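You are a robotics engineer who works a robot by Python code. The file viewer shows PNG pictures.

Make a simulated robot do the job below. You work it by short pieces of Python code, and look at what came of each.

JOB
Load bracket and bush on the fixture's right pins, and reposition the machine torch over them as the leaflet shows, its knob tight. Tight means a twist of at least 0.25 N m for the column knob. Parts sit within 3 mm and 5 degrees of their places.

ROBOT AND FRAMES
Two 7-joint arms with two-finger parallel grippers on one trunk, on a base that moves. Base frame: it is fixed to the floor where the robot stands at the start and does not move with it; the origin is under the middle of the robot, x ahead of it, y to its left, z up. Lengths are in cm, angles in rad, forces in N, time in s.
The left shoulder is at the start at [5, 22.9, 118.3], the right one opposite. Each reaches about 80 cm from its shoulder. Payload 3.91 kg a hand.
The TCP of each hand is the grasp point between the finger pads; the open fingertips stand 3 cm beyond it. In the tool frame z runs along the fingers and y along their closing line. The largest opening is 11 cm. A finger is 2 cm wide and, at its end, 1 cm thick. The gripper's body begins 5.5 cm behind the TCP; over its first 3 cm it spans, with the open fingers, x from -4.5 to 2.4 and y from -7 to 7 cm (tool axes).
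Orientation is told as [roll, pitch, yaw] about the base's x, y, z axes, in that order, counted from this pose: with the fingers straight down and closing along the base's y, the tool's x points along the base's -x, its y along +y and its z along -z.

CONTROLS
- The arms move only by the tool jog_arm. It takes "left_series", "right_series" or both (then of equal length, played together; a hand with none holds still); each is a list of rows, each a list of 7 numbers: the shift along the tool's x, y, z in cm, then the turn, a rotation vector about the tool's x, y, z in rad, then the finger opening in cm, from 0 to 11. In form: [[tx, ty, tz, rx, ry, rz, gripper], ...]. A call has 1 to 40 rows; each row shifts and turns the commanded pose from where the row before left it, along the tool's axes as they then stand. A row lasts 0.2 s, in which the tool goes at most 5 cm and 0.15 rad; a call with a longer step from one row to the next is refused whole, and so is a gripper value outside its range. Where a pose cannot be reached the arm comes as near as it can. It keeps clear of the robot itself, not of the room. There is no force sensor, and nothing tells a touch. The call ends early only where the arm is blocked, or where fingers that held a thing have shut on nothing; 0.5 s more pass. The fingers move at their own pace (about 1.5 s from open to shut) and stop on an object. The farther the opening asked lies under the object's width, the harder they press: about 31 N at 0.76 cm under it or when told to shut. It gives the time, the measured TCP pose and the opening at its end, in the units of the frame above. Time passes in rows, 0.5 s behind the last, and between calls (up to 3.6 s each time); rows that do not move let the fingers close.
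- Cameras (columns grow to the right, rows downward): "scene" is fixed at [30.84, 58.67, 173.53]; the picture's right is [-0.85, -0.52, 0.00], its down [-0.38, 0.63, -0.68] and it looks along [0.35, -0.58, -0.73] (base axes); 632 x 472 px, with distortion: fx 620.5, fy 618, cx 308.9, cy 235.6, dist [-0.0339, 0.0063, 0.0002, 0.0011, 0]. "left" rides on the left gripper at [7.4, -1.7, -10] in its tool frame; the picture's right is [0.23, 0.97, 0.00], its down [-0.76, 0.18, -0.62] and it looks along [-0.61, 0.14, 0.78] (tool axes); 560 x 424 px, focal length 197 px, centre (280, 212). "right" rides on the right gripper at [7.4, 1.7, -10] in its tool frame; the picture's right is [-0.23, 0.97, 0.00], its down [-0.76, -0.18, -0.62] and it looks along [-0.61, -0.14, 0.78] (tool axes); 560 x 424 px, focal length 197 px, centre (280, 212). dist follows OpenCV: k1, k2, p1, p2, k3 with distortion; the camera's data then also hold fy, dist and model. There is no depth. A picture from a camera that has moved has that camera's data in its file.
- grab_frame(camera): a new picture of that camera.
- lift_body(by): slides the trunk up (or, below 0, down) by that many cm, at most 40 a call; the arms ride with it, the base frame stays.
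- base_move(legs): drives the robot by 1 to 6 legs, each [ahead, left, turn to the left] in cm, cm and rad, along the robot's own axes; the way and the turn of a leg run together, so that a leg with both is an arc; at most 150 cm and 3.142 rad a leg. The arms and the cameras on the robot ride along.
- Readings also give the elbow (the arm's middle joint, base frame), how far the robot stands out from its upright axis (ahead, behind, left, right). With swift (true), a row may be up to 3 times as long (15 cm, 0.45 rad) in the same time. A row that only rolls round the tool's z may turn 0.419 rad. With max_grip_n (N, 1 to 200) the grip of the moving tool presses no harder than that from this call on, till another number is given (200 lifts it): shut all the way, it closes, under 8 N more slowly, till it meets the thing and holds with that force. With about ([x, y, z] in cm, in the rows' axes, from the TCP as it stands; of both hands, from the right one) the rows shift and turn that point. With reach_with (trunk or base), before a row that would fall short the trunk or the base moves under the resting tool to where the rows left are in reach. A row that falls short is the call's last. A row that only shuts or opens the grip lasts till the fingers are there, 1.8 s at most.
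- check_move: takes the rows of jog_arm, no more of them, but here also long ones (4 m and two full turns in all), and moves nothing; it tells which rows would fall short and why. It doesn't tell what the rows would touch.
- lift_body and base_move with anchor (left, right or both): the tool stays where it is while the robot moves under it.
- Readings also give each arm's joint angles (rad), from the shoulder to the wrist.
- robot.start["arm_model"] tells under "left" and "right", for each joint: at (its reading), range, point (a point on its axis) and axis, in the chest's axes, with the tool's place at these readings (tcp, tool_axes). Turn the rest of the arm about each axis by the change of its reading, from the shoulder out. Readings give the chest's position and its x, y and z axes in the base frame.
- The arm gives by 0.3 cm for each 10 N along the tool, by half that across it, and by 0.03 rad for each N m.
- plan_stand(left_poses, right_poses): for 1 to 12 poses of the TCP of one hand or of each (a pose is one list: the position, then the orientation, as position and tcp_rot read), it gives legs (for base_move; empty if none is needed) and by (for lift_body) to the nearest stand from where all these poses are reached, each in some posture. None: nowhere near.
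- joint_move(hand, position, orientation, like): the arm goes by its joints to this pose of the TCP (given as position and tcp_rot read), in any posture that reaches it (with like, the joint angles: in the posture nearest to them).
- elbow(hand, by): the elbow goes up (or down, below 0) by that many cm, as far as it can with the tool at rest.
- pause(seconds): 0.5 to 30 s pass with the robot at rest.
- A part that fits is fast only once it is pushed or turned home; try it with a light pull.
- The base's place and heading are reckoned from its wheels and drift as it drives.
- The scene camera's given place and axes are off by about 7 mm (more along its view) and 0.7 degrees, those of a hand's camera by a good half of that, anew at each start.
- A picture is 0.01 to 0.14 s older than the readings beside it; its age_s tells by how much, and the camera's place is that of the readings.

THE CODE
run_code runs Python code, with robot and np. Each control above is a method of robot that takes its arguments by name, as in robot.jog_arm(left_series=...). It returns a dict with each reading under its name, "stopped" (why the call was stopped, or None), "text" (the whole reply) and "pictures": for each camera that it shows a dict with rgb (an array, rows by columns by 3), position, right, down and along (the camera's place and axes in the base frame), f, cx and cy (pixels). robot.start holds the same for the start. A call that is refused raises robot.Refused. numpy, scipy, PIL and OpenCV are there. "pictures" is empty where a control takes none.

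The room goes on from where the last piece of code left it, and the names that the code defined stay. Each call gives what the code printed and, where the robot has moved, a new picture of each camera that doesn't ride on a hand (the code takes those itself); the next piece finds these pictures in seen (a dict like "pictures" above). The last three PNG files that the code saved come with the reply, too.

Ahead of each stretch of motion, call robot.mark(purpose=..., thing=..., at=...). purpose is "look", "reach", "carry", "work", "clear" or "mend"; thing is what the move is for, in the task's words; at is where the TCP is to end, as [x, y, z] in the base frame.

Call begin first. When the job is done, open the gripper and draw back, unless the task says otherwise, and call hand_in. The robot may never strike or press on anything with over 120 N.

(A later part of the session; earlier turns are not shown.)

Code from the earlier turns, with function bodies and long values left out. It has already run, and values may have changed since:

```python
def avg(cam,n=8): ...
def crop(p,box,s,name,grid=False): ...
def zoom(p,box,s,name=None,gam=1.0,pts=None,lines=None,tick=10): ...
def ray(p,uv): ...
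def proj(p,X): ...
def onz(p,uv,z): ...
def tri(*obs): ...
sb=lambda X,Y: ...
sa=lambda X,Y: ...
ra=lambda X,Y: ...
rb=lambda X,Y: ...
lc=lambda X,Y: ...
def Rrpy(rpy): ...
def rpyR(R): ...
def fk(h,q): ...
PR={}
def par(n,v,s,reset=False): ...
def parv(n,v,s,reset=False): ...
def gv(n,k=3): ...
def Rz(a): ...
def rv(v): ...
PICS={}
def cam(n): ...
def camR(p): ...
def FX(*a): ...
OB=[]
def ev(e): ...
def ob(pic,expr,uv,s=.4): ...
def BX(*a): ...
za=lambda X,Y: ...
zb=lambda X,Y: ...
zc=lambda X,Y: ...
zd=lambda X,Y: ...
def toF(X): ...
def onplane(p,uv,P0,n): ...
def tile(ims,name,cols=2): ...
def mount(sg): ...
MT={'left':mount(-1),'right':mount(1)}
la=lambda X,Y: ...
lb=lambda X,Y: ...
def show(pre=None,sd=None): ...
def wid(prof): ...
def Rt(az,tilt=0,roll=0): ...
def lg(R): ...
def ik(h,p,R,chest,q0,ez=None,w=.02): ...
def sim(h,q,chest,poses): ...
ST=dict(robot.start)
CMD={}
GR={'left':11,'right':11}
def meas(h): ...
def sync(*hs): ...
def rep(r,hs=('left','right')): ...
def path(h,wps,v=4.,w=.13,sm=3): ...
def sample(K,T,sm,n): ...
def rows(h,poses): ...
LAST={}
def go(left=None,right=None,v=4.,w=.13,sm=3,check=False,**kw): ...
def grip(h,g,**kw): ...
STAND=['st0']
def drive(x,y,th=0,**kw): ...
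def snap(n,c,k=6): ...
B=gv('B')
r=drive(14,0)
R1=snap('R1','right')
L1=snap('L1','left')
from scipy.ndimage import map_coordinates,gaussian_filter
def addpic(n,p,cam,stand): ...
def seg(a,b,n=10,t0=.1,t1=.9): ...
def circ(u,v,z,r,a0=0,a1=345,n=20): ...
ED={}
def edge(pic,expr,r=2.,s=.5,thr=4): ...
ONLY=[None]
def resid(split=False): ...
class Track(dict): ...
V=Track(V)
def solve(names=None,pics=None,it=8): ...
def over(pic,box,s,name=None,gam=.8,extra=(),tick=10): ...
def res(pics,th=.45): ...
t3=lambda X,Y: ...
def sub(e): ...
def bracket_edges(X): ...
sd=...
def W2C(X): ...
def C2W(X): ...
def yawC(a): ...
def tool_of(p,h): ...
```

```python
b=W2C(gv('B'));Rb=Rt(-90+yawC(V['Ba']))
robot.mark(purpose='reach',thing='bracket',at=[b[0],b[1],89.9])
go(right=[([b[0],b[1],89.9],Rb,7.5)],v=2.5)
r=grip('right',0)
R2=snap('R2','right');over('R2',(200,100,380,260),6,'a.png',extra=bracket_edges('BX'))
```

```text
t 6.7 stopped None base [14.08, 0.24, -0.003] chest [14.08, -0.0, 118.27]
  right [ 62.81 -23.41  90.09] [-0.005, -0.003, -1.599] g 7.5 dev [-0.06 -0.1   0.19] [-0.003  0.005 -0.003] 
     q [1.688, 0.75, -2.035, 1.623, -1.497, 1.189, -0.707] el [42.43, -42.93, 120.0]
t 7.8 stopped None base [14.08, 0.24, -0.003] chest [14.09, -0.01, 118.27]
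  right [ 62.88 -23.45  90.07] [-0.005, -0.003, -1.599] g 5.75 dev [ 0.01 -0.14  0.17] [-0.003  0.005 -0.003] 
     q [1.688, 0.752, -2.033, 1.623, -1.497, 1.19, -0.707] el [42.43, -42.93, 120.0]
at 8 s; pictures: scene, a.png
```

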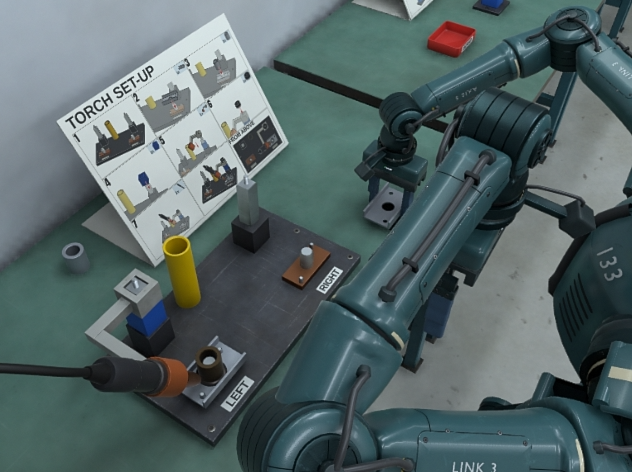

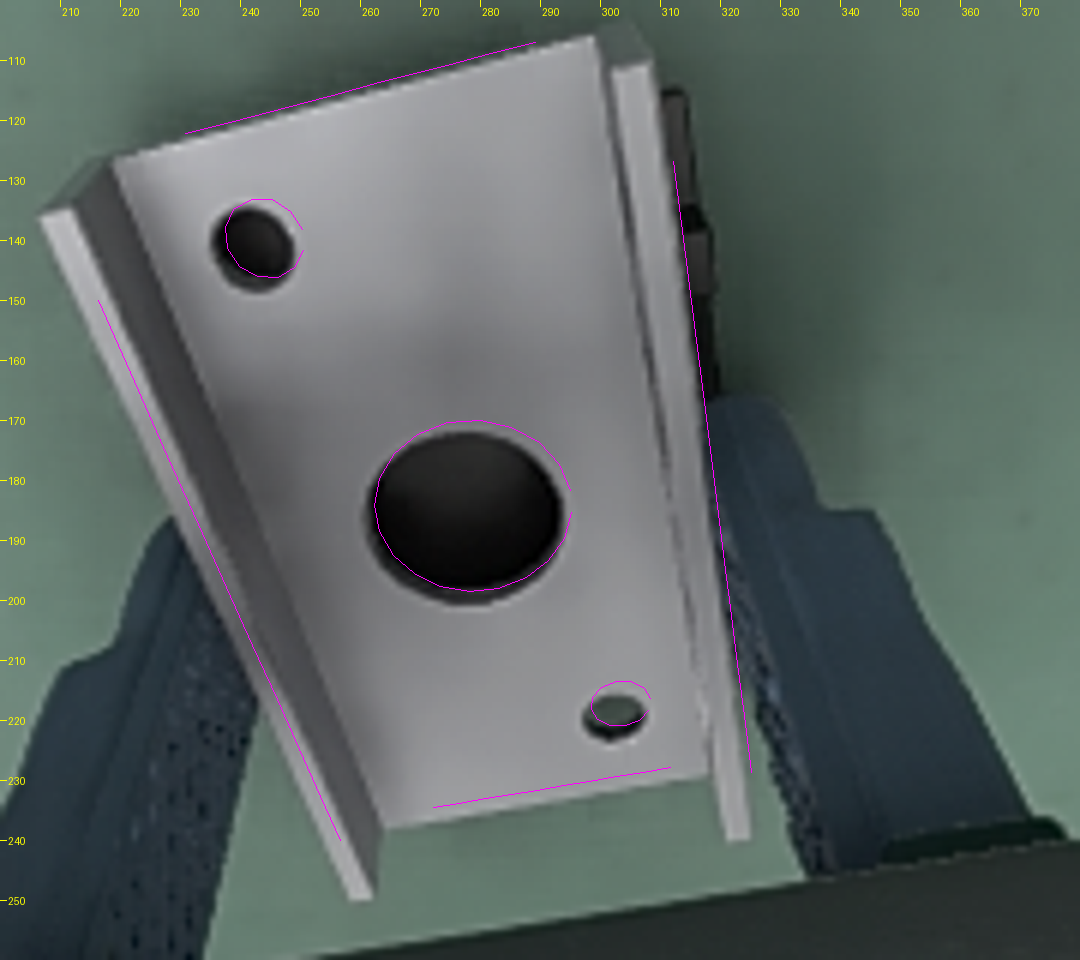

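```python
f=W2C(gv('F'))
robot.mark(purpose='carry',thing='bracket',at=[f[0],f[1],91.6])
go(right=[([b[0],b[1],95],Rb),([f[0]-.3,f[1]-7.3,98.5],Rb)],v=3.5)
R3=snap('R3','right');S3=snap('S3','scene')
par('pr',1.15,.2);par('prt',.9,.2)
over('R3',(180,0,420,260),5,'a.png',extra=['FX(circ(0,0,pinh,prt))','FX(circ(pau,pav,sph,.3))','FX(circ(pbu,pbv,sph,.3))','FX([[padu,padv,padh],[-padu,padv,padh],[-padu,-padv,padh],[padu,-padv,padh],[padu,padv,padh]])'])
zoom(R3,(0,0,560,330),3,'b.png',gam=.8,tick=20)
```

```text
t 9.9 stopped None base [14.08, 0.24, -0.003] chest [14.16, -0.1, 118.23]
  right [67.73 -8.75 98.69] [-0.002, -0.001, -1.6] g 5.75 dev [-0.03  0.11  0.19] [-0.001  0.002 -0.004] 
     q [1.765, 0.332, -1.904, 1.318, -1.319, 1.361, -0.614] el [48.77, -30.94, 123.53]
at 10 s; pictures: scene, a.png, b.png
```

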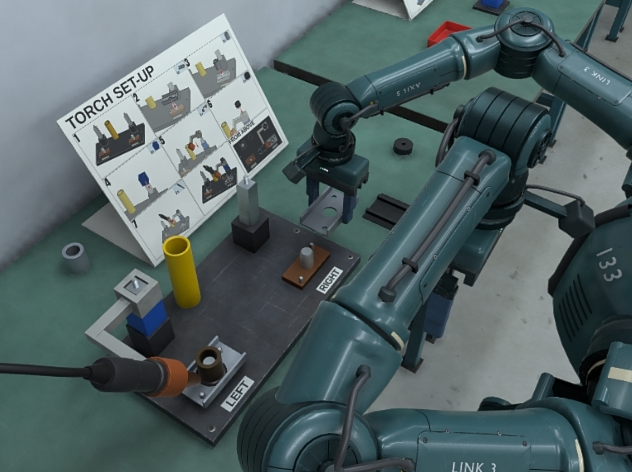

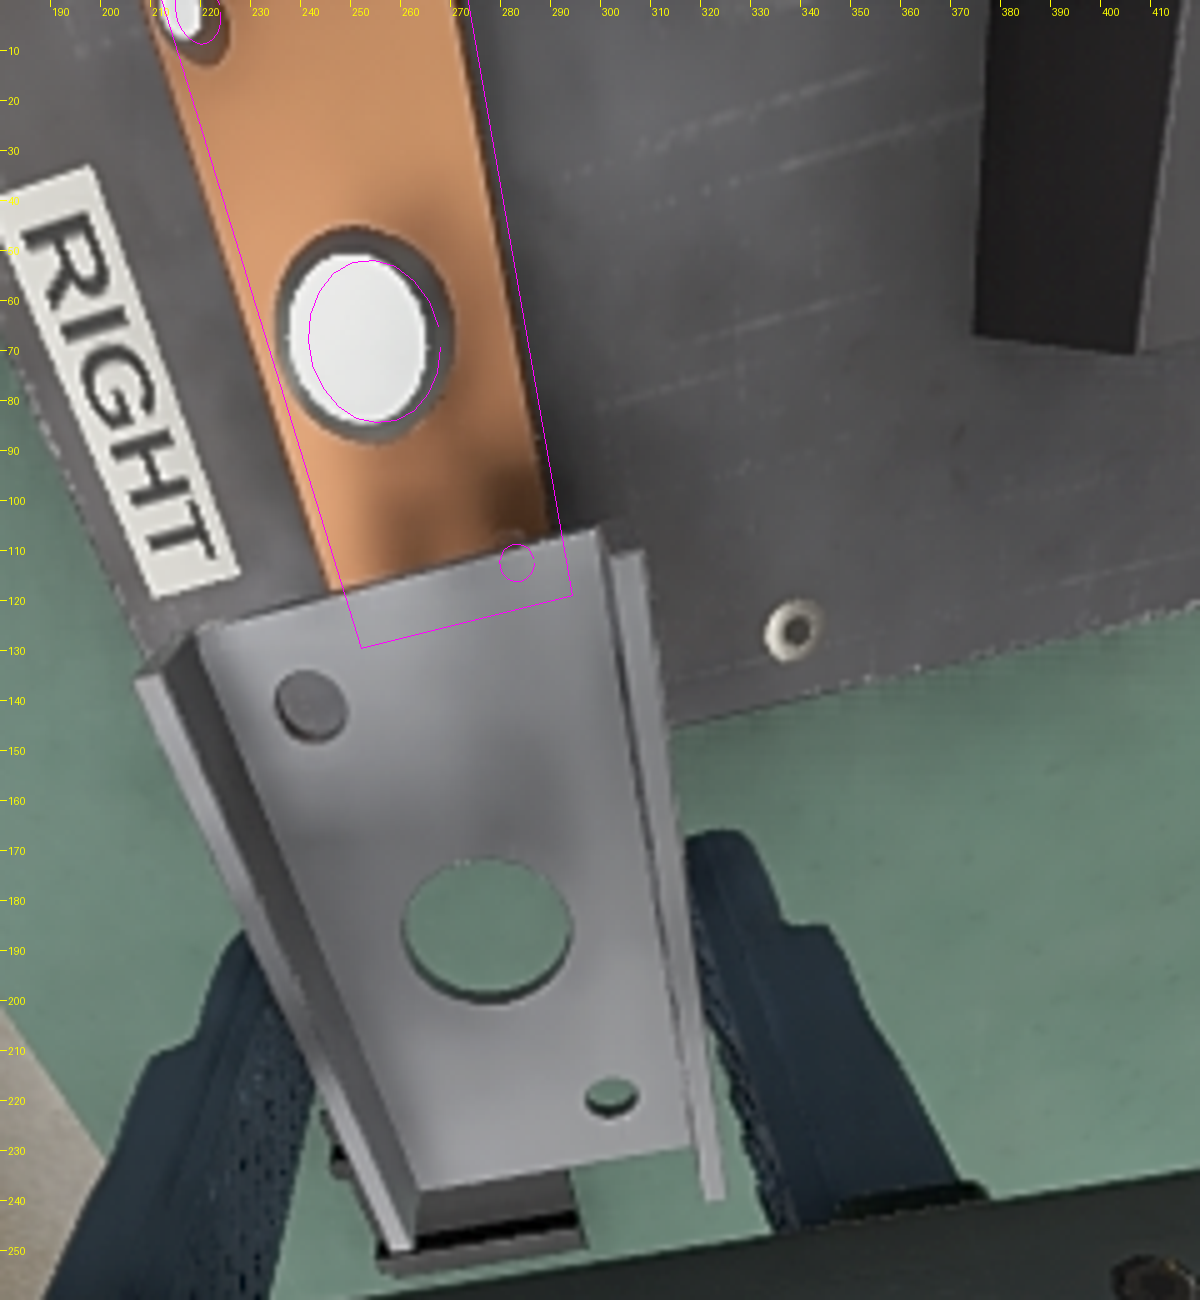

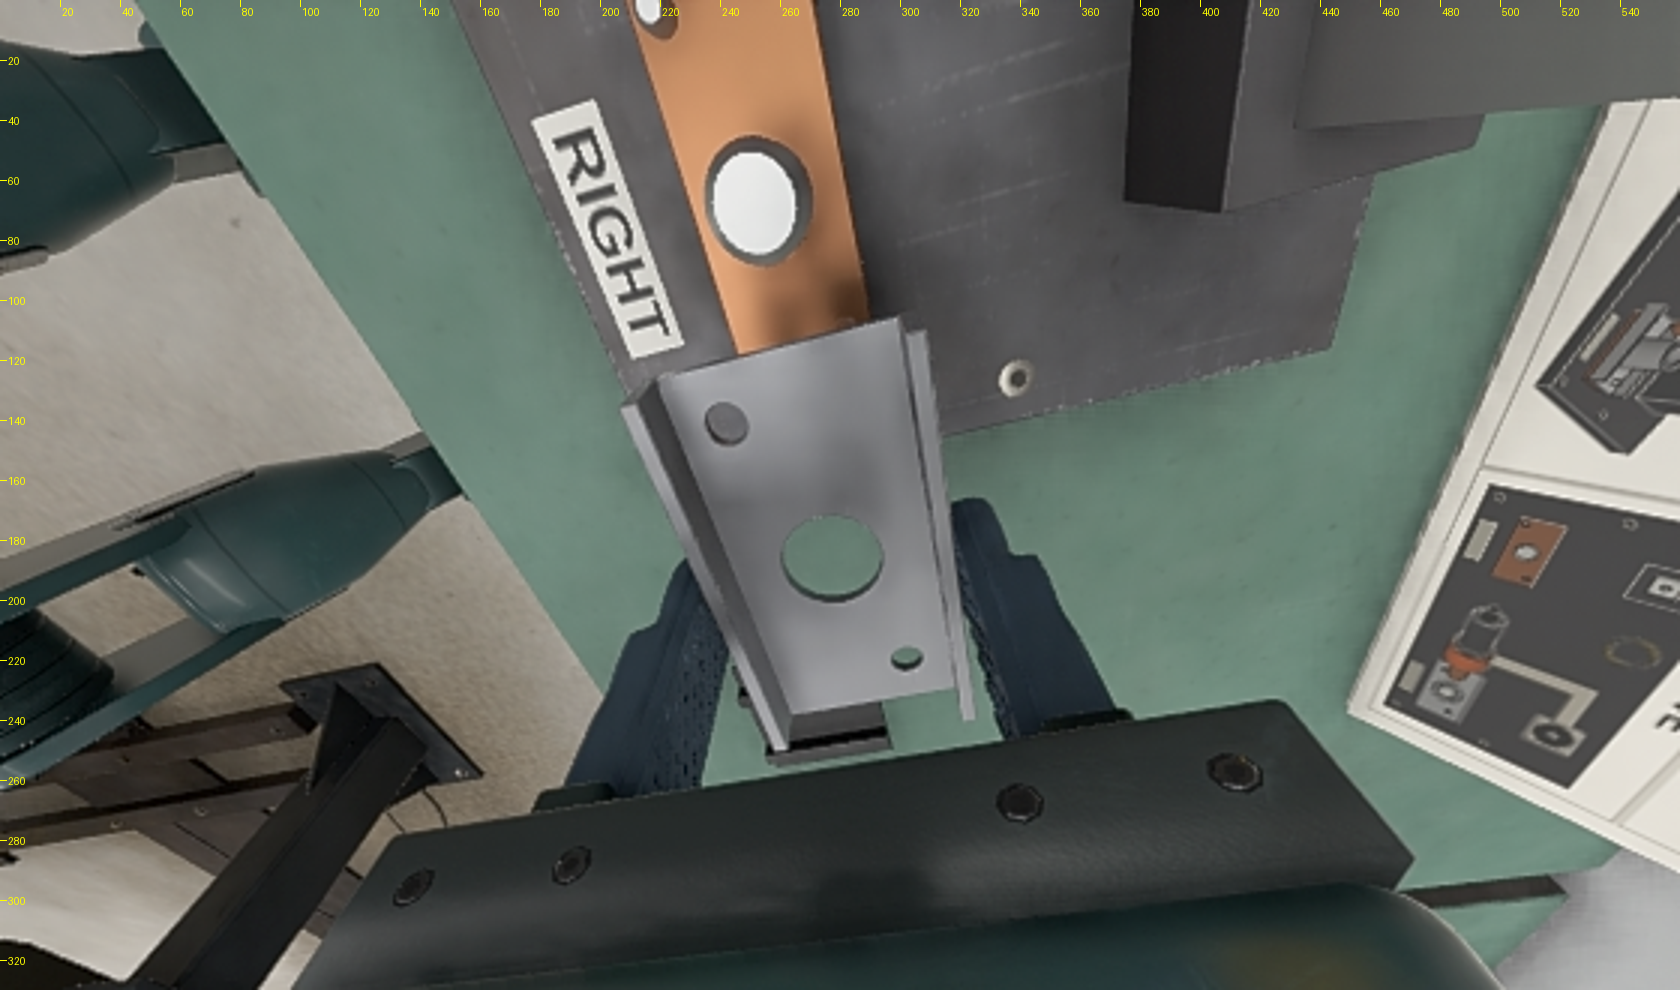

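```python
def tool(n):
    e=PICS[n];c=e['cam'];q=cam(n);R=q['R']@rv(gv(c+'_r')).T;t=q['position']-R@gv(c+'_t');m,M=MT[c];Rt_=R@M.T
    return t-Rt_@m,Rt_
HR0={}
def held(name,pic,P0,R0_,s=.5,sr=.03):
    t,R=tool(pic);HR0[name]=R.T@R0_;parv(name+'_t',R.T@(P0-t),s,True);parv(name+'_r',[0,0,0],sr,True)
def hpose(name,pic):
    t,R=tool(pic);return t+R@gv(name+'_t'),R@HR0[name]@rv(gv(name+'_r'))
def HX(name,pic):
    t,R=hpose(name,pic);return lambda *a:t+np.array(a,float).reshape(-1,3).squeeze()@R.T
t5=lambda X,Y:(180+X/5,Y/5)
ob('R3','FX(0,0,pinh)',t5(358,342),1);ob('R3','FX(scu,v0+si,0.1)',t5(794,630),.4)
for e,uv in [('FX(cu-bw,-bw,0)',t5(973,333)),('FX(cu-bw,-bw,bh)',t5(1141,356)),('FX(cu+bw,-bw,bh)',t3(1474,147)),('FX(cu-pw,-pw,bh)',t3(1294,128)),('FX(u1,v0,0)',t3(1332,349))]: ob('R3',e,uv,.6)
ob('R3','FX(pau,pav,sph)',t5(181,14),1)
solve();held('HB','R2',gv('B'),Rz(V['Ba']))
for e,uv in [('(0,0,0)',(487,934)),('(hau,hav,0)',(311,707.5)),('(hbu,hbv,0)',(611,1097))]: ob('R3','HX("HB","R3")'+e,t5(*uv),.6)
t6=lambda X,Y:(200+X/6,100+Y/6)
for e,uv in [('(0,0,0)',(464,521)),('(hau,hav,0)',(254,249)),('(hbu,hbv,0)',(614,717))]: ob('R2','BX'+e,t6(*uv),1.5)
solve()
FE3=['FX(circ(0,0,pinh,prt))','FX(seg([padu,-3,padh],[padu,3,padh]))','FX(seg([-padu,-3,padh],[-padu,3.5,padh]))','FX(seg([4,v0,0],[u1,v0,0]))','FX(seg([u0,-5,0],[u0,5,0]))','FX(seg([cu-pw,-pw,bh],[cu-pw,-pw,12]))']
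for k in range(2):
    for e in bracket_edges('HX("HB","R3")')+FE3: edge('R3',e,1.5)
    for e in ['FX(circ(0,0,pinh,prt,n=12,a1=330))','FX(seg([cu-pw,-pw,bh],[cu-pw,-pw,ph]))','FX(seg([cu+pw,pw,bh],[cu+pw,pw,ph]))','FX(seg([u0,v0,0],[u1-3,v0,0]))','FX(seg([padu,0,padh],[padu,padv,padh]))','FX(seg([-padu,-padv,padh],[-padu,padv,padh]))']: edge('S0',e,1.2)
    for e in np.array(bracket_edges('BX'))[[0,4,6]]: edge('S0',str(e),1.2)
    sd=solve()
show(['F','HB','st1','h','br','pa','pb','pr','pi','pw','T','right','scene'],sd);res(['R1','R2','R3','S0','R0'])
def aim(h,name,pic,P,R):
    "commanded TCP pose that brings the held thing to world pose P,R"
    t,Rt_=tool(pic);o,Ro=hpose(name,pic);D=R@Ro.T;t2=P+D@(t-o);Z=Rz(-V[PICS[pic]['stand']+'_2']);c,Rc=PICS[pic].get('cmd',CMD[h])
    return c+Z@(t2-t),Z@D@Z.T@Rc
print(hpose('HB','R3'),tool('R3')[0])
a=aim('right','HB','R3',FX(0,0,V['padh']+.4),Rz(V['Fa']));print(a[0],rpyR(a[1]))
over('R3',(180,0,420,260),5,'a.png');over('S3',(270,170,370,300),8,'b.png',extra=bracket_edges('HX("HB","R3")'))
```

```text
scene_t0=-0.067(0.265)  scene_t1=0.068(0.250)  scene_t2=1.824(0.297)  scene_r0=-0.006(0.002)  scene_r1=-0.000(0.002)  scene_r2=-0.010(0.002)  right_t0=0.072(0.029)  right_t1=-0.238(0.049)  right_t2=-0.207(0.080)  right_r0=0.000(0.002)  right_r1=0.006(0.002)  right_r2=0.001(0.001)  F0=67.883(0.178)  F1=-1.246(0.133)  F2=87.940(0.142)  Fa=-0.025(0.003)  pw=1.237(0.011)  hw=2.252(0.021)  hi=1.288(0.023)  hz1=14.445(0.090)  hz0=10.536(0.100)  padu=2.062(0.012)  padv=4.577(0.046)  padh=1.099(0.055)  pinh=4.555(0.064)  T=1.888(0.099)  TE0=68.752(0.209)  TE1=41.624(0.185)  TE2=114.043(0.146)  bru=2.864(0.019)  brv=4.997(0.029)  brh=1.411(0.042)  TL_t0=0.000(0.001)  TL_t1=0.000(0.001)  TL_t2=0.000(0.001)  TL_r0=0.000(0.000)  TL_r1=-0.000(0.000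)  TL_r2=0.000(0.000)  TR_t0=-0.000(0.001)  TR_t1=0.000(0.001)  TR_t2=-0.000(0.001)  TR_r0=-0.000(0.000)  TR_r1=0.000(0.000)  TR_r2=-0.000(0.000)  st1_0=-0.007(0.174)  st1_1=0.218(0.176)  st1_2=0.000(0.003)  hr=1.247(0.010)  hr2=0.449(0.007)  hau=-1.396(0.018)  hav=3.808(0.025)  hbu=1.295(0.020)  hbv=-3.575(0.027)  pau=-1.379(0.045)  pav=3.802(0.038)  pbu=1.295(0.066)  pbv=-3.589(0.063)  pr=1.150  prt=0.911(0.008)  HB_t0=0.203(0.058)  HB_t1=-0.016(0.021)  HB_t2=2.666(0.108)  HB_r0=-0.011(0.006)  HB_r1=0.003(0.010)  HB_r2=-0.001(0.003)
R3 FX(seg([4,v0,0],[u1,v0,0])) 9 -0.15 0.58
R3 FX(seg([u0,-5,0],[u0,5,0])) 9 -0.1 0.52
(array([67.754, -8.479, 95.963]), array([[ 1.   ,  0.023, -0.001],
       [-0.023,  1.   ,  0.006],
       [ 0.001, -0.006,  1.   ]])) [67.771 -8.683 98.629]
[67.894 -1.643 91.975] [-0.001  0.006 -1.598]
at 10 s; pictures: a.png, b.png
```

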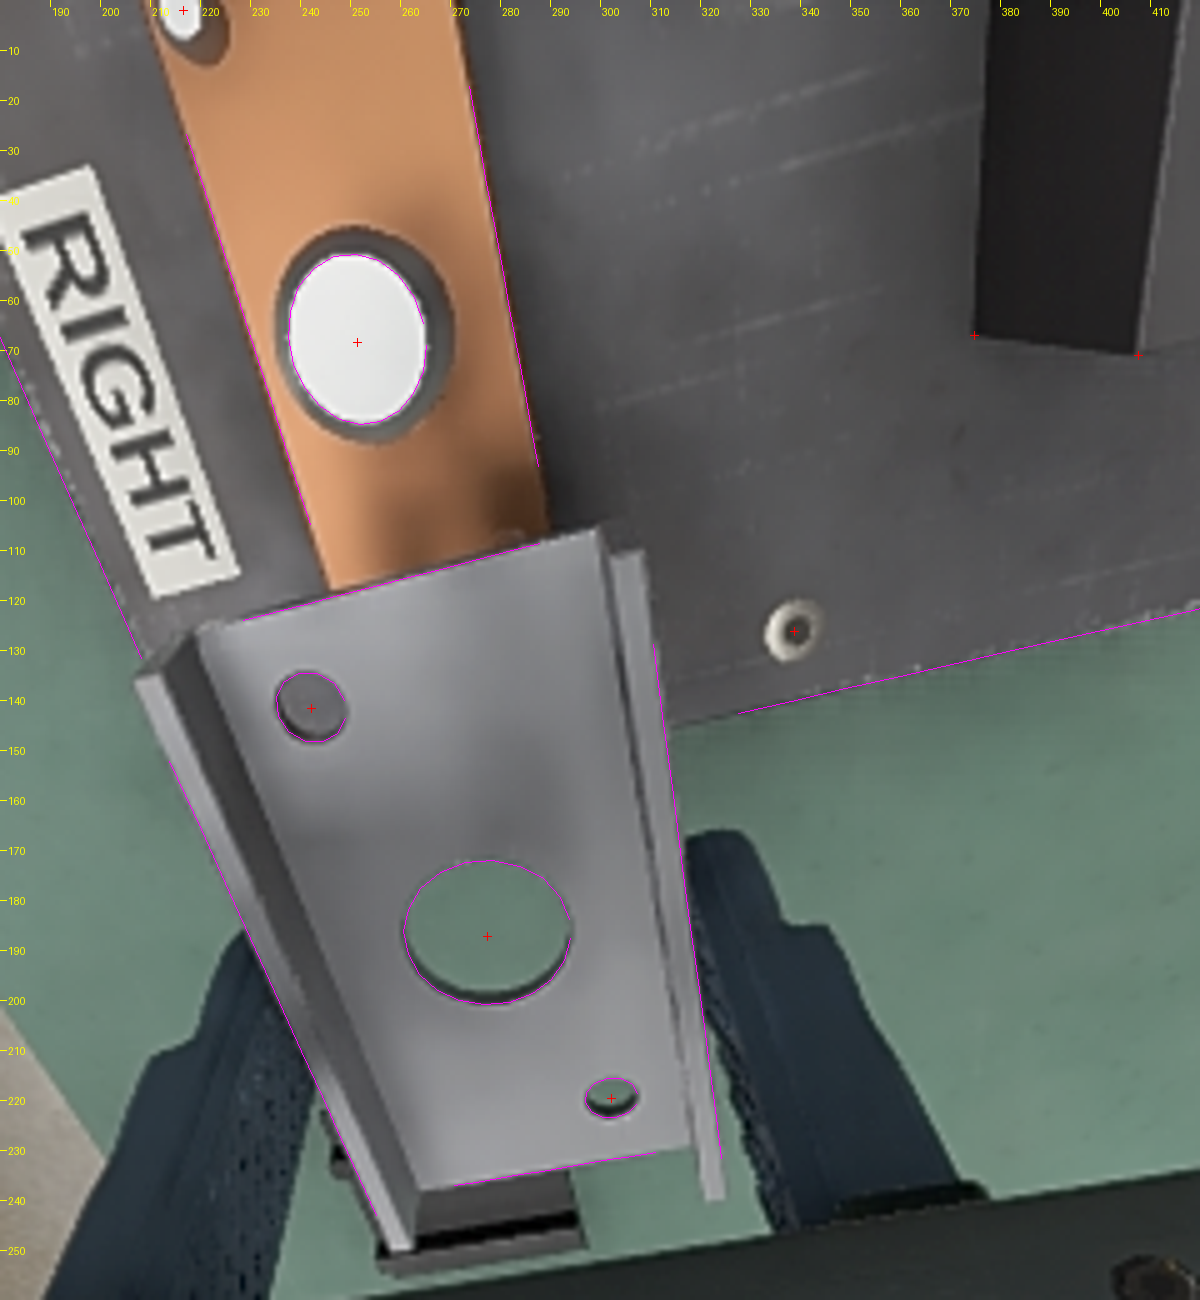

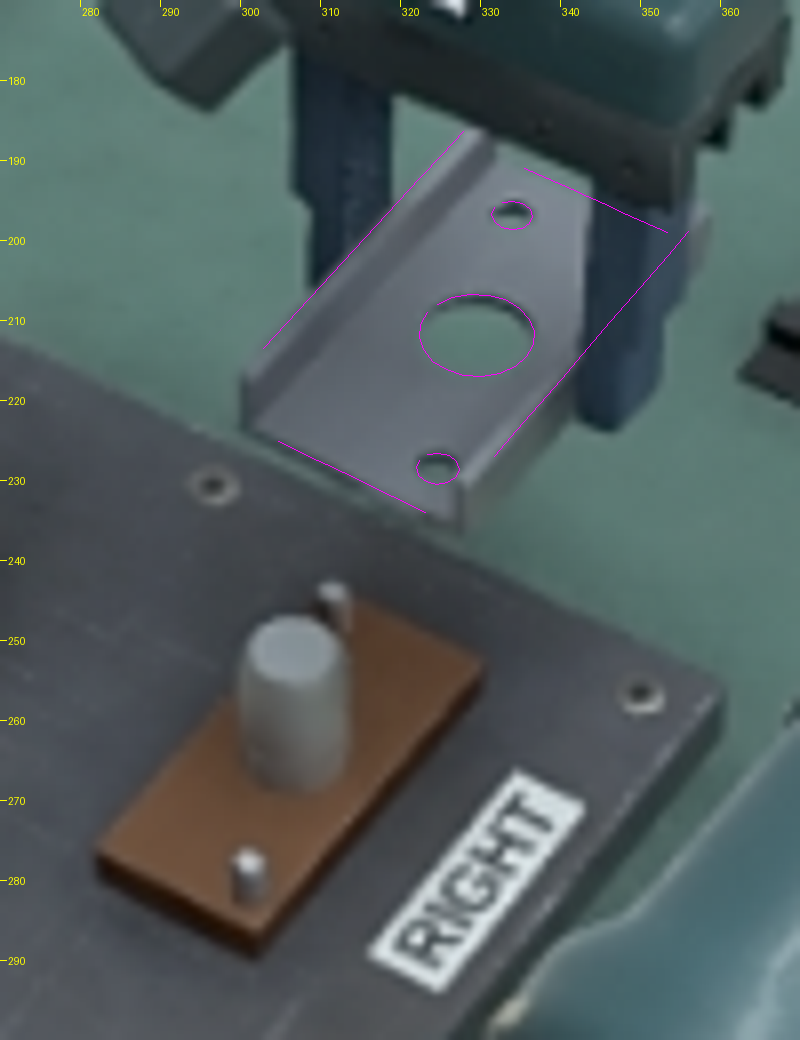

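```python
for e in bracket_edges('HX("HB","R3")')[:3]: edge('S3',e,1.)
solve();PICS['R3']['cmd']=CMD['right']
def snap(n,c,k=6):
    p=avg(c,k);addpic(n,p,c,'st0' if c=='scene' else STAND[-1])
    if c!='scene': PICS[n]['cmd']=CMD[c]
    return p
a=aim('right','HB','R3',FX(0,0,V['padh']+.4),Rz(V['Fa']));print(a[0],rpyR(a[1]))
go(right=[(a[0]+[0,0,6],a[1]),(a[0]+[0,0,3.7],a[1],None,1.5)],v=3)
R4=snap('R4','right');S4=snap('S4','scene')
tile([over('R4',(200,100,340,260),6,extra=bracket_edges('HX("HB","R4")')+['FX(circ(0,0,pinh,prt))','FX(circ(pau,pav,sph,.3))','FX(circ(pbu,pbv,sph,.3))','FX([[padu,padv,padh],[-padu,padv,padh],[-padu,-padv,padh],[padu,-padv,padh],[padu,padv,padh]])']),over('S4',(260,200,360,310),8,extra=bracket_edges('HX("HB","R4")'))],'a.png')
```

```text
[67.889 -1.639 91.96 ] [ 0.     0.004 -1.597]
t 11.4 stopped None base [14.08, 0.24, -0.003] chest [14.17, -0.1, 118.23]
  right [68.03 -1.67 95.74] [-0.002, 0.0, -1.602] g 5.75 dev [ 0.14 -0.03  0.08] [-0.004  0.002 -0.005] 
     q [1.688, 0.126, -1.894, 1.15, -1.332, 1.34, -0.564] el [50.1, -24.89, 121.23]
at 11 s; pictures: scene, a.png
```

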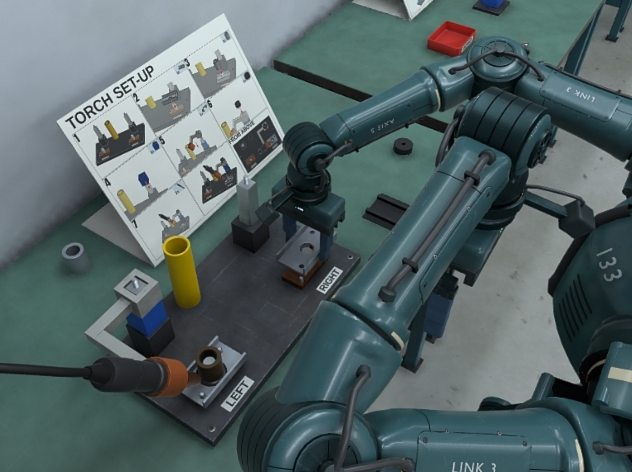

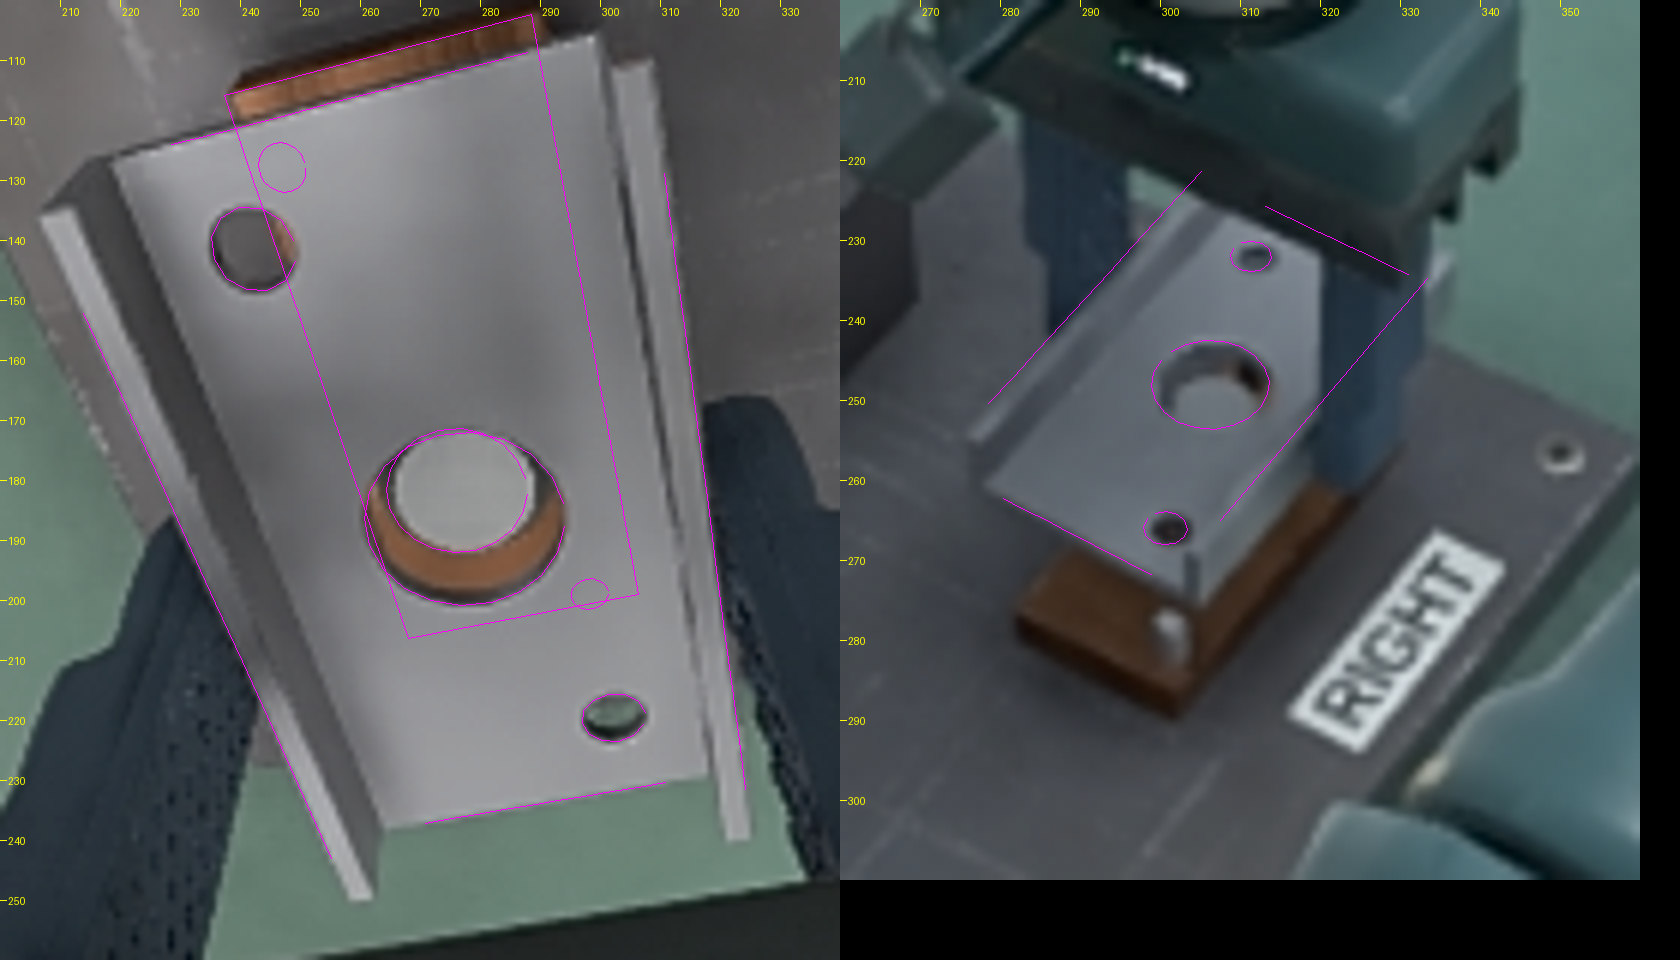

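```python
for k in range(2):
    for e in bracket_edges('HX("HB","R4")')[:3]: edge('S4',e,1.);edge('R4',e,1.)
    for e in ['FX(circ(0,0,pinh,prt,150,390))','FX(seg([-padu,padv,padh],[padu,padv,padh]))','FX(seg([u0,-5,0],[u0,9,0]))','FX(seg([4,v0,0],[u1,v0,0]))']: edge('R4',e,1.8)
    solve()
o,R=hpose('HB','R4');print(toF(o),lg(R@Rz(V['Fa']).T));res(['R4','S4'])
a=aim('right','HB','R4',FX(0,0,V['padh']+.4),Rz(V['Fa']));print(a[0],rpyR(a[1]))
if np.linalg.norm(toF(o)[:2])<.2:
    go(right=[(a[0]+[0,0,3.],a[1]),(a[0]+[0,0,-.05],a[1])],v=.8)
    R5=snap('R5','right');S5=snap('S5','scene')
    tile([over('R5',(200,100,340,260),6,extra=['FX(circ(0,0,pinh,prt))','FX(circ(pau,pav,sph,.3))','FX(circ(pbu,pbv,sph,.3))']),over('S5',(260,200,360,310),8,extra=bracket_edges('(lambda a:FX(a+[0,0,1.5]))'))],'a.png')
```

```text
[-0.004 -0.047  5.294] [-0.003  0.002 -0.001]
R4 FX(seg([u0,-5,0],[u0,9,0])) 8 0.03 0.64
[67.89  -1.6   91.882] [ 0.002  0.007 -1.596]
t 13.1 stopped None base [14.08, 0.25, -0.003] chest [14.14, -0.07, 118.24]
  right [67.79 -1.65 92.17] [0.006, 0.006, -1.598] g 5.75 dev [-0.1  -0.05  0.34] [-0.002 -0.004 -0.002] 
     q [1.625, 0.119, -1.918, 1.136, -1.374, 1.276, -0.564] el [50.04, -24.78, 119.13]
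at 13 s; pictures: scene, a.png
```

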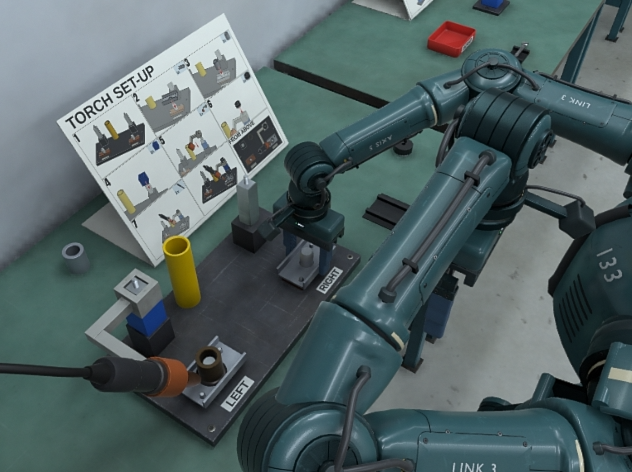

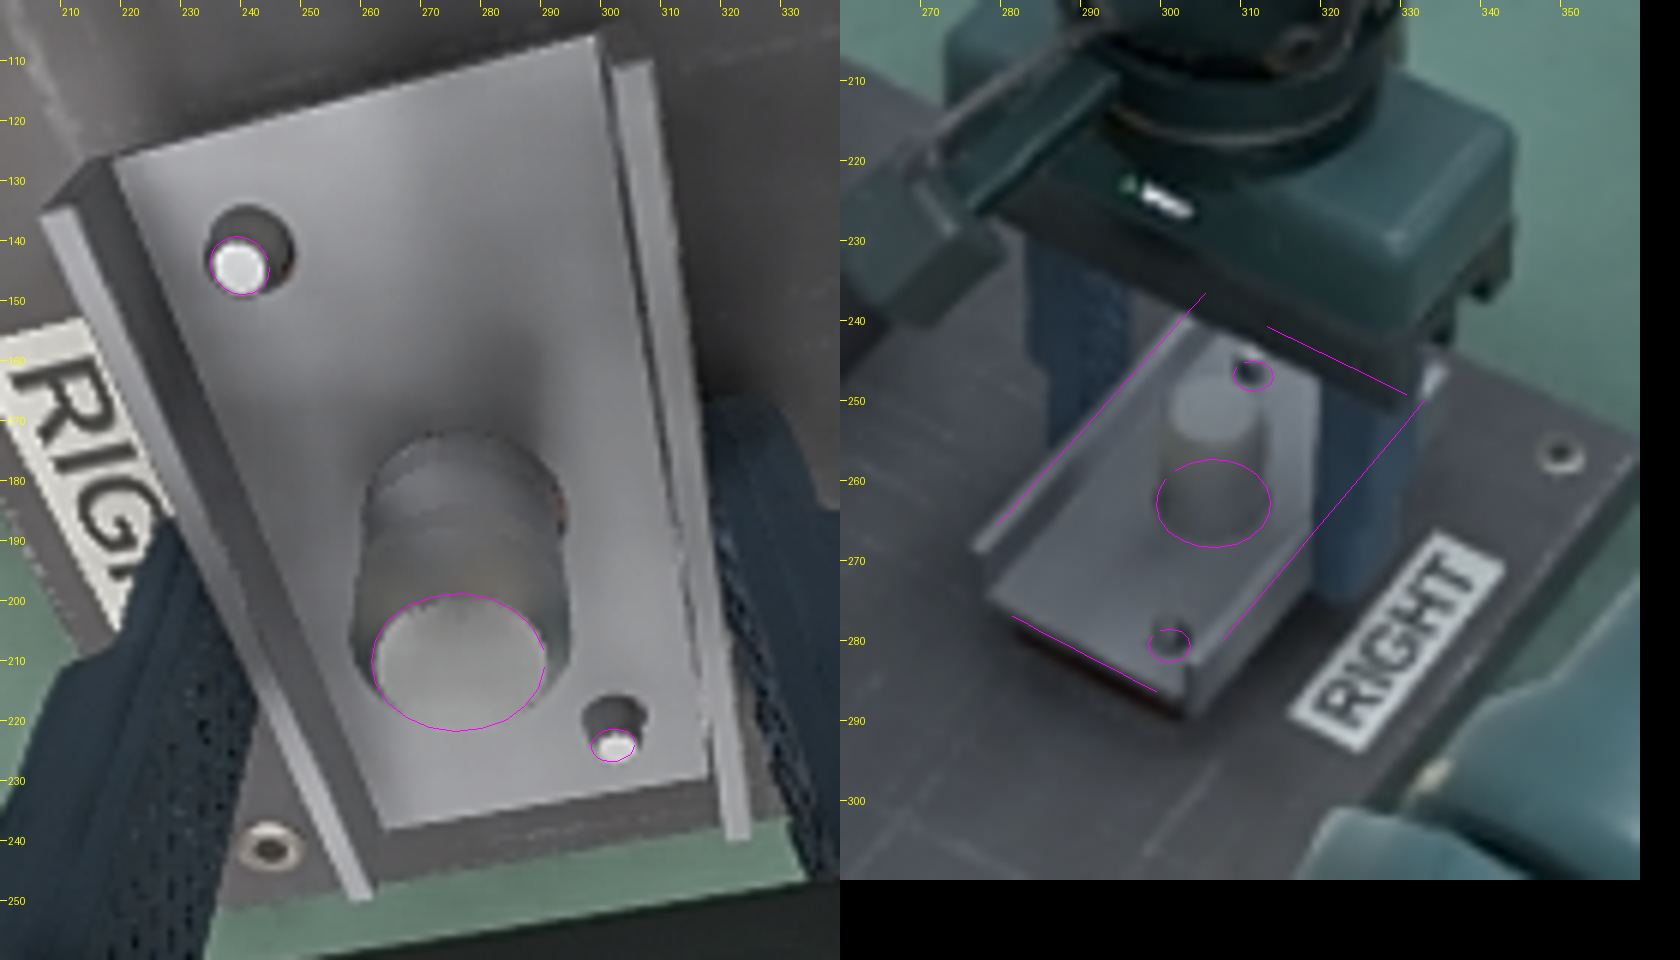

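```python
robot.mark(purpose='clear',thing='bracket',at=[56,-26,106])
grip('right',7.5)
c=CMD['right'][0]
go(right=[(c+[0,-.3,8],None),([56,-26,106],Rt(15,25),7)])
for e in ['FX(circ(0,0,pinh,prt))']: edge('R5',e,1.5)
ob('R5','FX(pau,pav,sph)',t6(239,265));ob('R5','FX(pbu,pbv,sph)',t6(617,746));ob('R5','FX(u0+si,v0+si,0.1)',t6(271,846))
for e in bracket_edges('HX("HB","R5")')[3:]: edge('R5',e,1.)
solve();print('seat',toF(hpose('HB','R5')[0]))
parv('U',[104.5,18.7],3);par('uh',4.5,.3);par('uo',1.85,.1);par('ui',1.26,.1)
ob('S0','[U0,U1,F2-T+uh]',zb(263,245));ob('S0','FX(0,D,1.5+uh)',zc(1105,298));solve()
for e in ['circ(U0,U1,F2-T+uh,uo)','circ(U0,U1,F2-T+uh,ui)','FX(circ(0,D,1.5+uh,uo))','FX(circ(0,D,1.5+uh,ui))']: edge('S0',e,1.5)
sd=solve();show(['U','u','F','T','D'],sd)
Ru=Rt(-35,30);zt=V['F2']-V['T'];ug=np.array([V['U0'],V['U1'],zt+3.3])-1.3*Ru[:,2];print(ug)
def torch_clear(P,st=None):
    q=toF(P)-[0,(V['D'] if st is None else st)+1.85,1.5];a=np.array([0,np.sin(.555),np.cos(.555)]);s=np.clip(q@a,3,50);return np.linalg.norm(q-s*a),s
for ch in([36,-4,118.3],[36,-6,122],[37,-6,123]):
    sim('left',ST['left_joint angles'],np.array(ch),[('pre',[98,19,113],Ru),('pre2',ug+[-3,2,8],Ru),('g',ug,Ru)])
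S6=snap('S6','scene');over('S6',(260,220,360,310),8,'a.png',extra=bracket_edges('(lambda a:FX(a+[0,0,1.5]))'))
R6=snap('R6','right');zoom(R6,(0,0,560,424),3,'b.png',gam=.8,tick=20)
```

```text
t 13.9 stopped None base [14.08, 0.24, -0.003] chest [14.14, -0.1, 118.23]
  right [67.89 -1.72 91.97] [0.006, 0.006, -1.598] g 7.53 dev [ 0.   -0.12  0.14] [-0.002 -0.004 -0.002] 
     q [1.621, 0.119, -1.92, 1.133, -1.375, 1.274, -0.567] el [49.9, -24.64, 119.07]
t 18.2 stopped None base [14.08, 0.24, -0.003] chest [14.08, 0.06, 118.3]
  right [ 56.04 -26.17 106.24] [-0.001, -0.438, 0.265] g 6.93 dev [ 0.04 -0.17  0.24] [-0.    -0.002  0.003] 
     q [2.068, 1.25, -1.937, 2.241, -1.677, 1.232, -2.393] el [29.42, -51.9, 122.99]
seat [ 0.025 -0.021  1.673]
F0=67.937(0.162)  F1=-1.252(0.131)  F2=87.914(0.116)  Fa=-0.025(0.003)  u0=-6.455(0.027)  u1=16.443(0.078)  D=25.983(0.071)  T=1.873(0.098)  TE0=68.828(0.190)  TE1=41.651(0.172)  TE2=114.058(0.139)  TL_t0=0.000(0.001)  TL_t1=0.000(0.001)  TL_t2=0.000(0.001)  TL_r0=0.000(0.000)  TL_r1=-0.000(0.000)  TL_r2=0.000(0.000)  TR_t0=-0.000(0.001)  TR_t1=0.000(0.001)  TR_t2=-0.000(0.001)  TR_r0=-0.000(0.000)  TR_r1=0.000(0.000)  TR_r2=-0.000(0.000)  U0=103.561(0.280)  U1=18.967(0.204)  uh=4.538(0.061)  uo=1.874(0.015)  ui=1.233(0.015)
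[103.029  19.339  90.467]
left pre [ 1.58  0.72 -1.21  1.31  1.5  -1.4  -0.04] err 0.0 el [ 65.  38. 119.] wr [ 90.  24. 129.]
left pre2 [ 1.33  0.74 -1.26  1.24  1.44 -1.13 -0.16] err 0.0 el [ 65.  38. 113.] wr [ 92.  27. 115.]
left g [ 1.23  0.57 -1.29  0.98  1.42 -0.98 -0.28] err 0.0 el [ 67.  34. 110.] wr [ 95.  25. 107.]
left pre [ 1.51  0.78 -1.22  1.34  1.49 -1.33 -0.08] err 0.0 el [ 64.  37. 121.] wr [ 90.  24. 129.]
left pre2 [ 1.27  0.76 -1.27  1.2   1.45 -1.06 -0.24] err 0.0 el [ 64.  37. 115.] wr [ 92.  27. 115.]
left g [ 1.18  0.56 -1.28  0.88  1.46 -0.92 -0.39] err 0.0 el [ 66.  32. 112.] wr [ 95.  25. 107.]
left pre [ 1.49  0.82 -1.23  1.4   1.49 -1.31 -0.05] err 0.0 el [ 65.  38. 122.] wr [ 90.  24. 129.]
left pre2 [ 1.24  0.79 -1.28  1.25  1.44 -1.03 -0.21] err 0.0 el [ 64.  38. 116.] wr [ 92.  27. 115.]
left g [ 1.16  0.59 -1.3   0.94  1.45 -0.9  -0.36] err 0.0 el [ 67.  33. 113.] wr [ 95.  25. 107.]
at 18 s; pictures: scene, a.png, b.png
```

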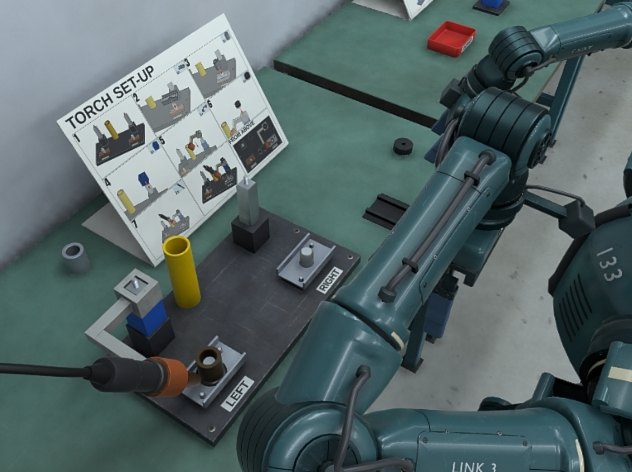

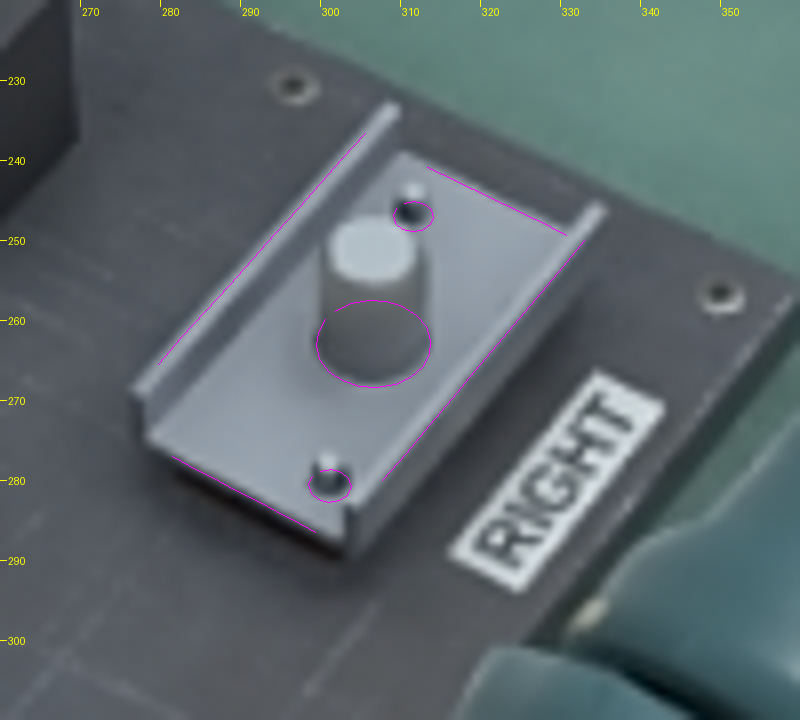

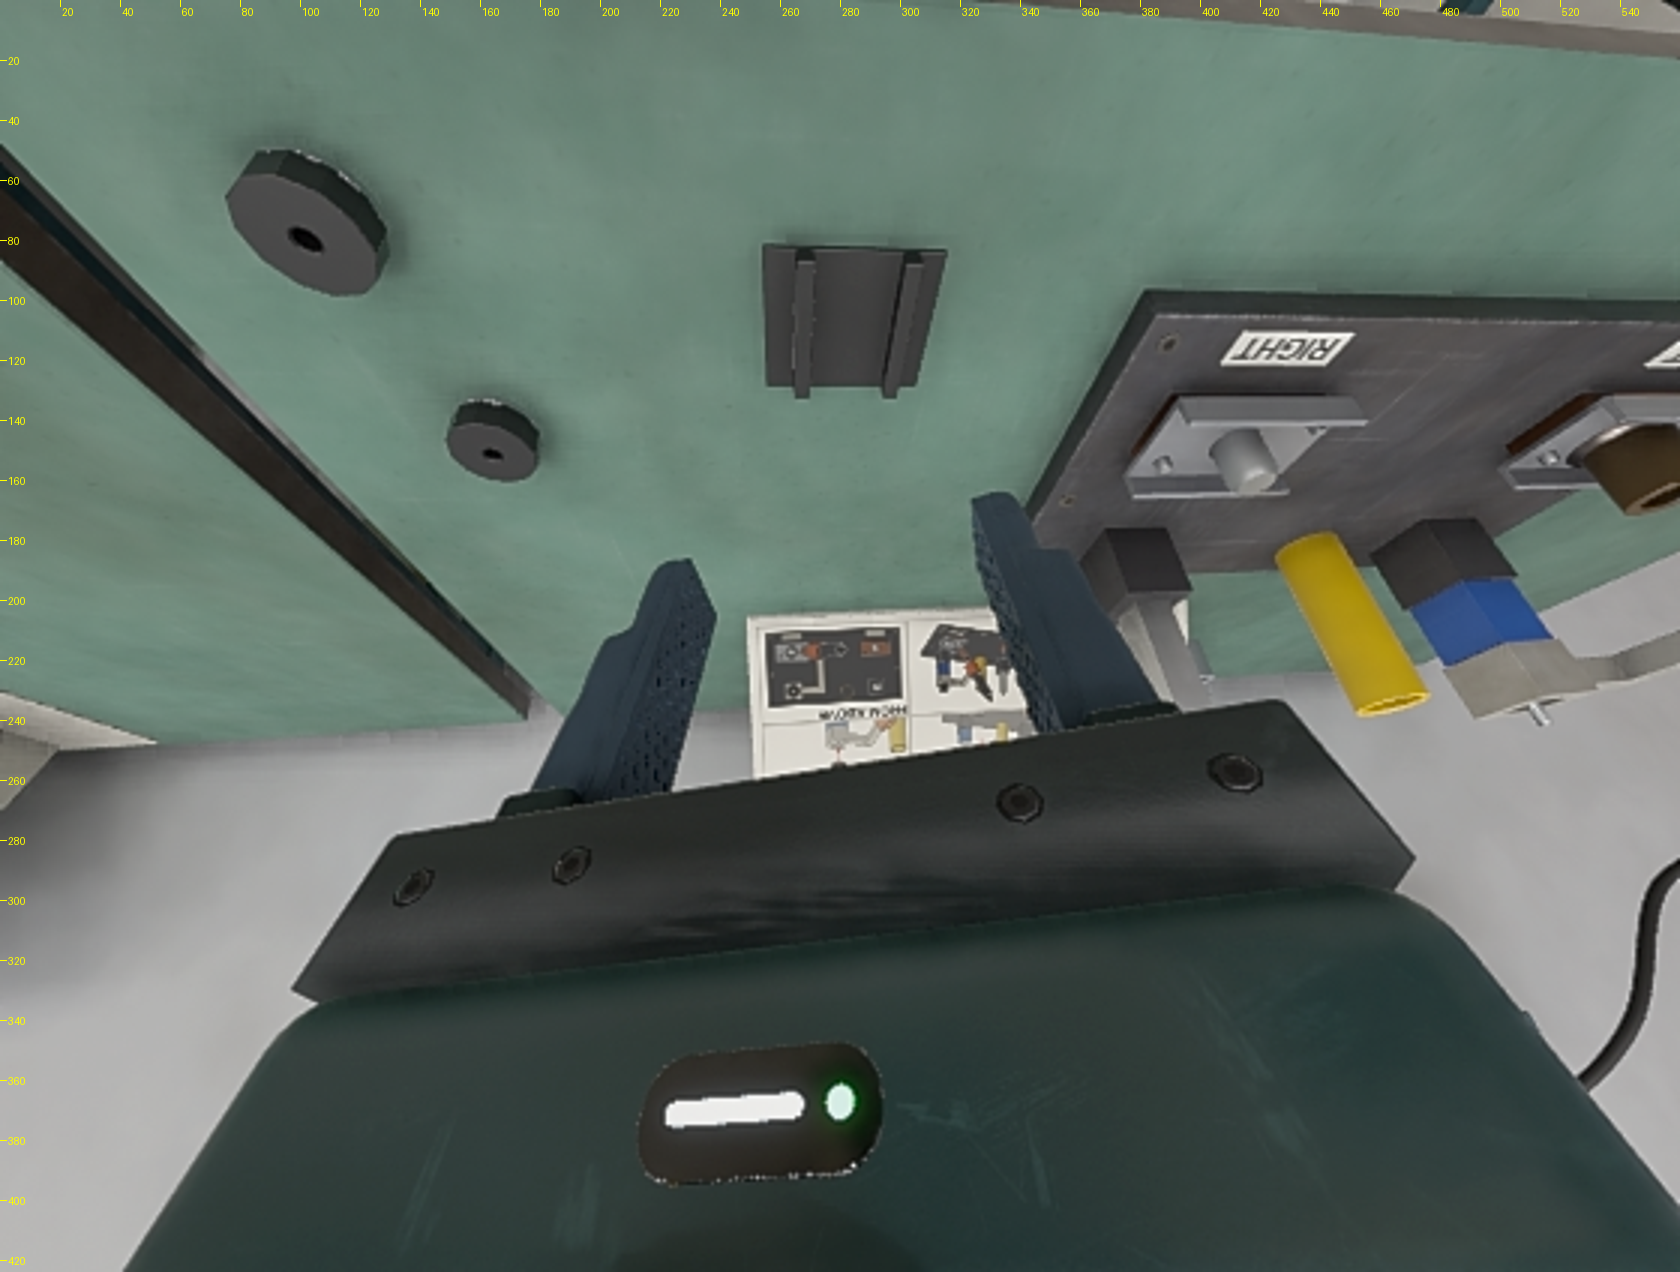

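```python
for e,uv in [('[K10,K11,kz]',(306,239)),('[K20,K21,kz]',(492,454)),('FX(u0+si,v0+si,0.1)',(1168,343)),('FX(scu,v0+si,0.1)',(1066,501)),('FX(u0,v0,-T)',(1146,289)),('FX(cu-bw,-bw,0)',(1107,529)),('FX(cu-bw,bw,0)',(1165,528)),('FX(cu-bw,bw,bh)',(1193,590)),('FX(yu,yv,yh)',(1393,704)),('FX(cu-bw,D+bw,bh)',(1518,576)),('FX(cu+bw,D-bw,0)',(1370,554)),('FX(cu-hw,D+hw,hz0)',(1553,638)),('FX(cu+hw,D-hw,hz1)',(1477,719))]: ob('R6',e,t3(*uv),.6)
sd=solve();show(['U','K','kz','F','T','y'],sd);res(['R6'])
robot.mark(purpose='reach',thing='bush',at=list(map(float,ug)))
go(left=[([81.5,25,113],Ru,6.5)],v=4.5)
r=robot.elbow(hand='left',by=10);rep(r,['left']);print(r['text'][:200])
L7=snap('L7','left');zoom(L7,(0,0,560,424),3,'b.png',gam=.8,tick=20)
```

```text
F0=67.897(0.147)  F1=-1.264(0.129)  F2=87.921(0.094)  Fa=-0.026(0.003)  T=1.869(0.082)  yu=12.960(0.079)  yv=16.537(0.074)  yh=13.445(0.095)  K10=57.995(0.191)  K11=-43.225(0.229)  K20=68.555(0.225)  K21=-41.571(0.226)  kz=87.989(0.193)  TE0=68.847(0.177)  TE1=41.625(0.165)  TE2=114.051(0.131)  TL_t0=0.000(0.001)  TL_t1=0.000(0.001)  TL_t2=0.000(0.001)  TL_r0=0.000(0.000)  TL_r1=-0.000(0.000)  TL_r2=0.000(0.000)  TR_t0=-0.000(0.001)  TR_t1=0.000(0.001)  TR_t2=-0.000(0.001)  TR_r0=-0.000(0.000)  TR_r1=0.000(0.000)  TR_r2=-0.000(0.000)  U0=103.523(0.247)  U1=18.909(0.194)
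R6 FX(scu,v0+si,0.1) [ 1.011 -0.161]
R6 FX(cu-bw,-bw,0) [-1.017 -0.339]
R6 FX(cu-hw,D+hw,hz0) [2.051 0.077]
R6 FX(cu+hw,D-hw,hz1) [-1.952 -0.267]
t 21.0 stopped None base [14.08, 0.24, -0.003] chest [14.07, 0.05, 118.34]
  left [ 81.36  25.04 112.98] [0.002, -0.526, -0.614] g 6.59 dev [-0.14  0.04 -0.02] [ 0.    -0.003 -0.002] 
     q [1.67, 0.586, -1.344, 0.937, 1.606, -1.339, -0.264] el [45.91, 38.25, 121.74]
t 22.7 stopped None base [14.08, 0.24, -0.003] chest [14.07, 0.03, 118.26]
  left [ 81.39  25.02 112.97] [0.004, -0.527, -0.61] g 6.59 dev [-0.11  0.02 -0.03] [ 0.001 -0.005  0.003] 
     q [2.091, 0.483, -2.344, 0.937, 2.456, -0.99, -0.447] el [44.64, 36.22, 130.98]
time: 22.7
left_position: [81.39, 25.02, 112.97]
left_tcp_rot: [0.004, -0.527, -0.61]
left_grip_width: 6.59
left_joint angles: [2.091, 0.483, -2.344, 0.937, 2.456, -0.99, -0.447]
left_elbow: [44.64, 3
at 23 s; pictures: scene, b.png
```

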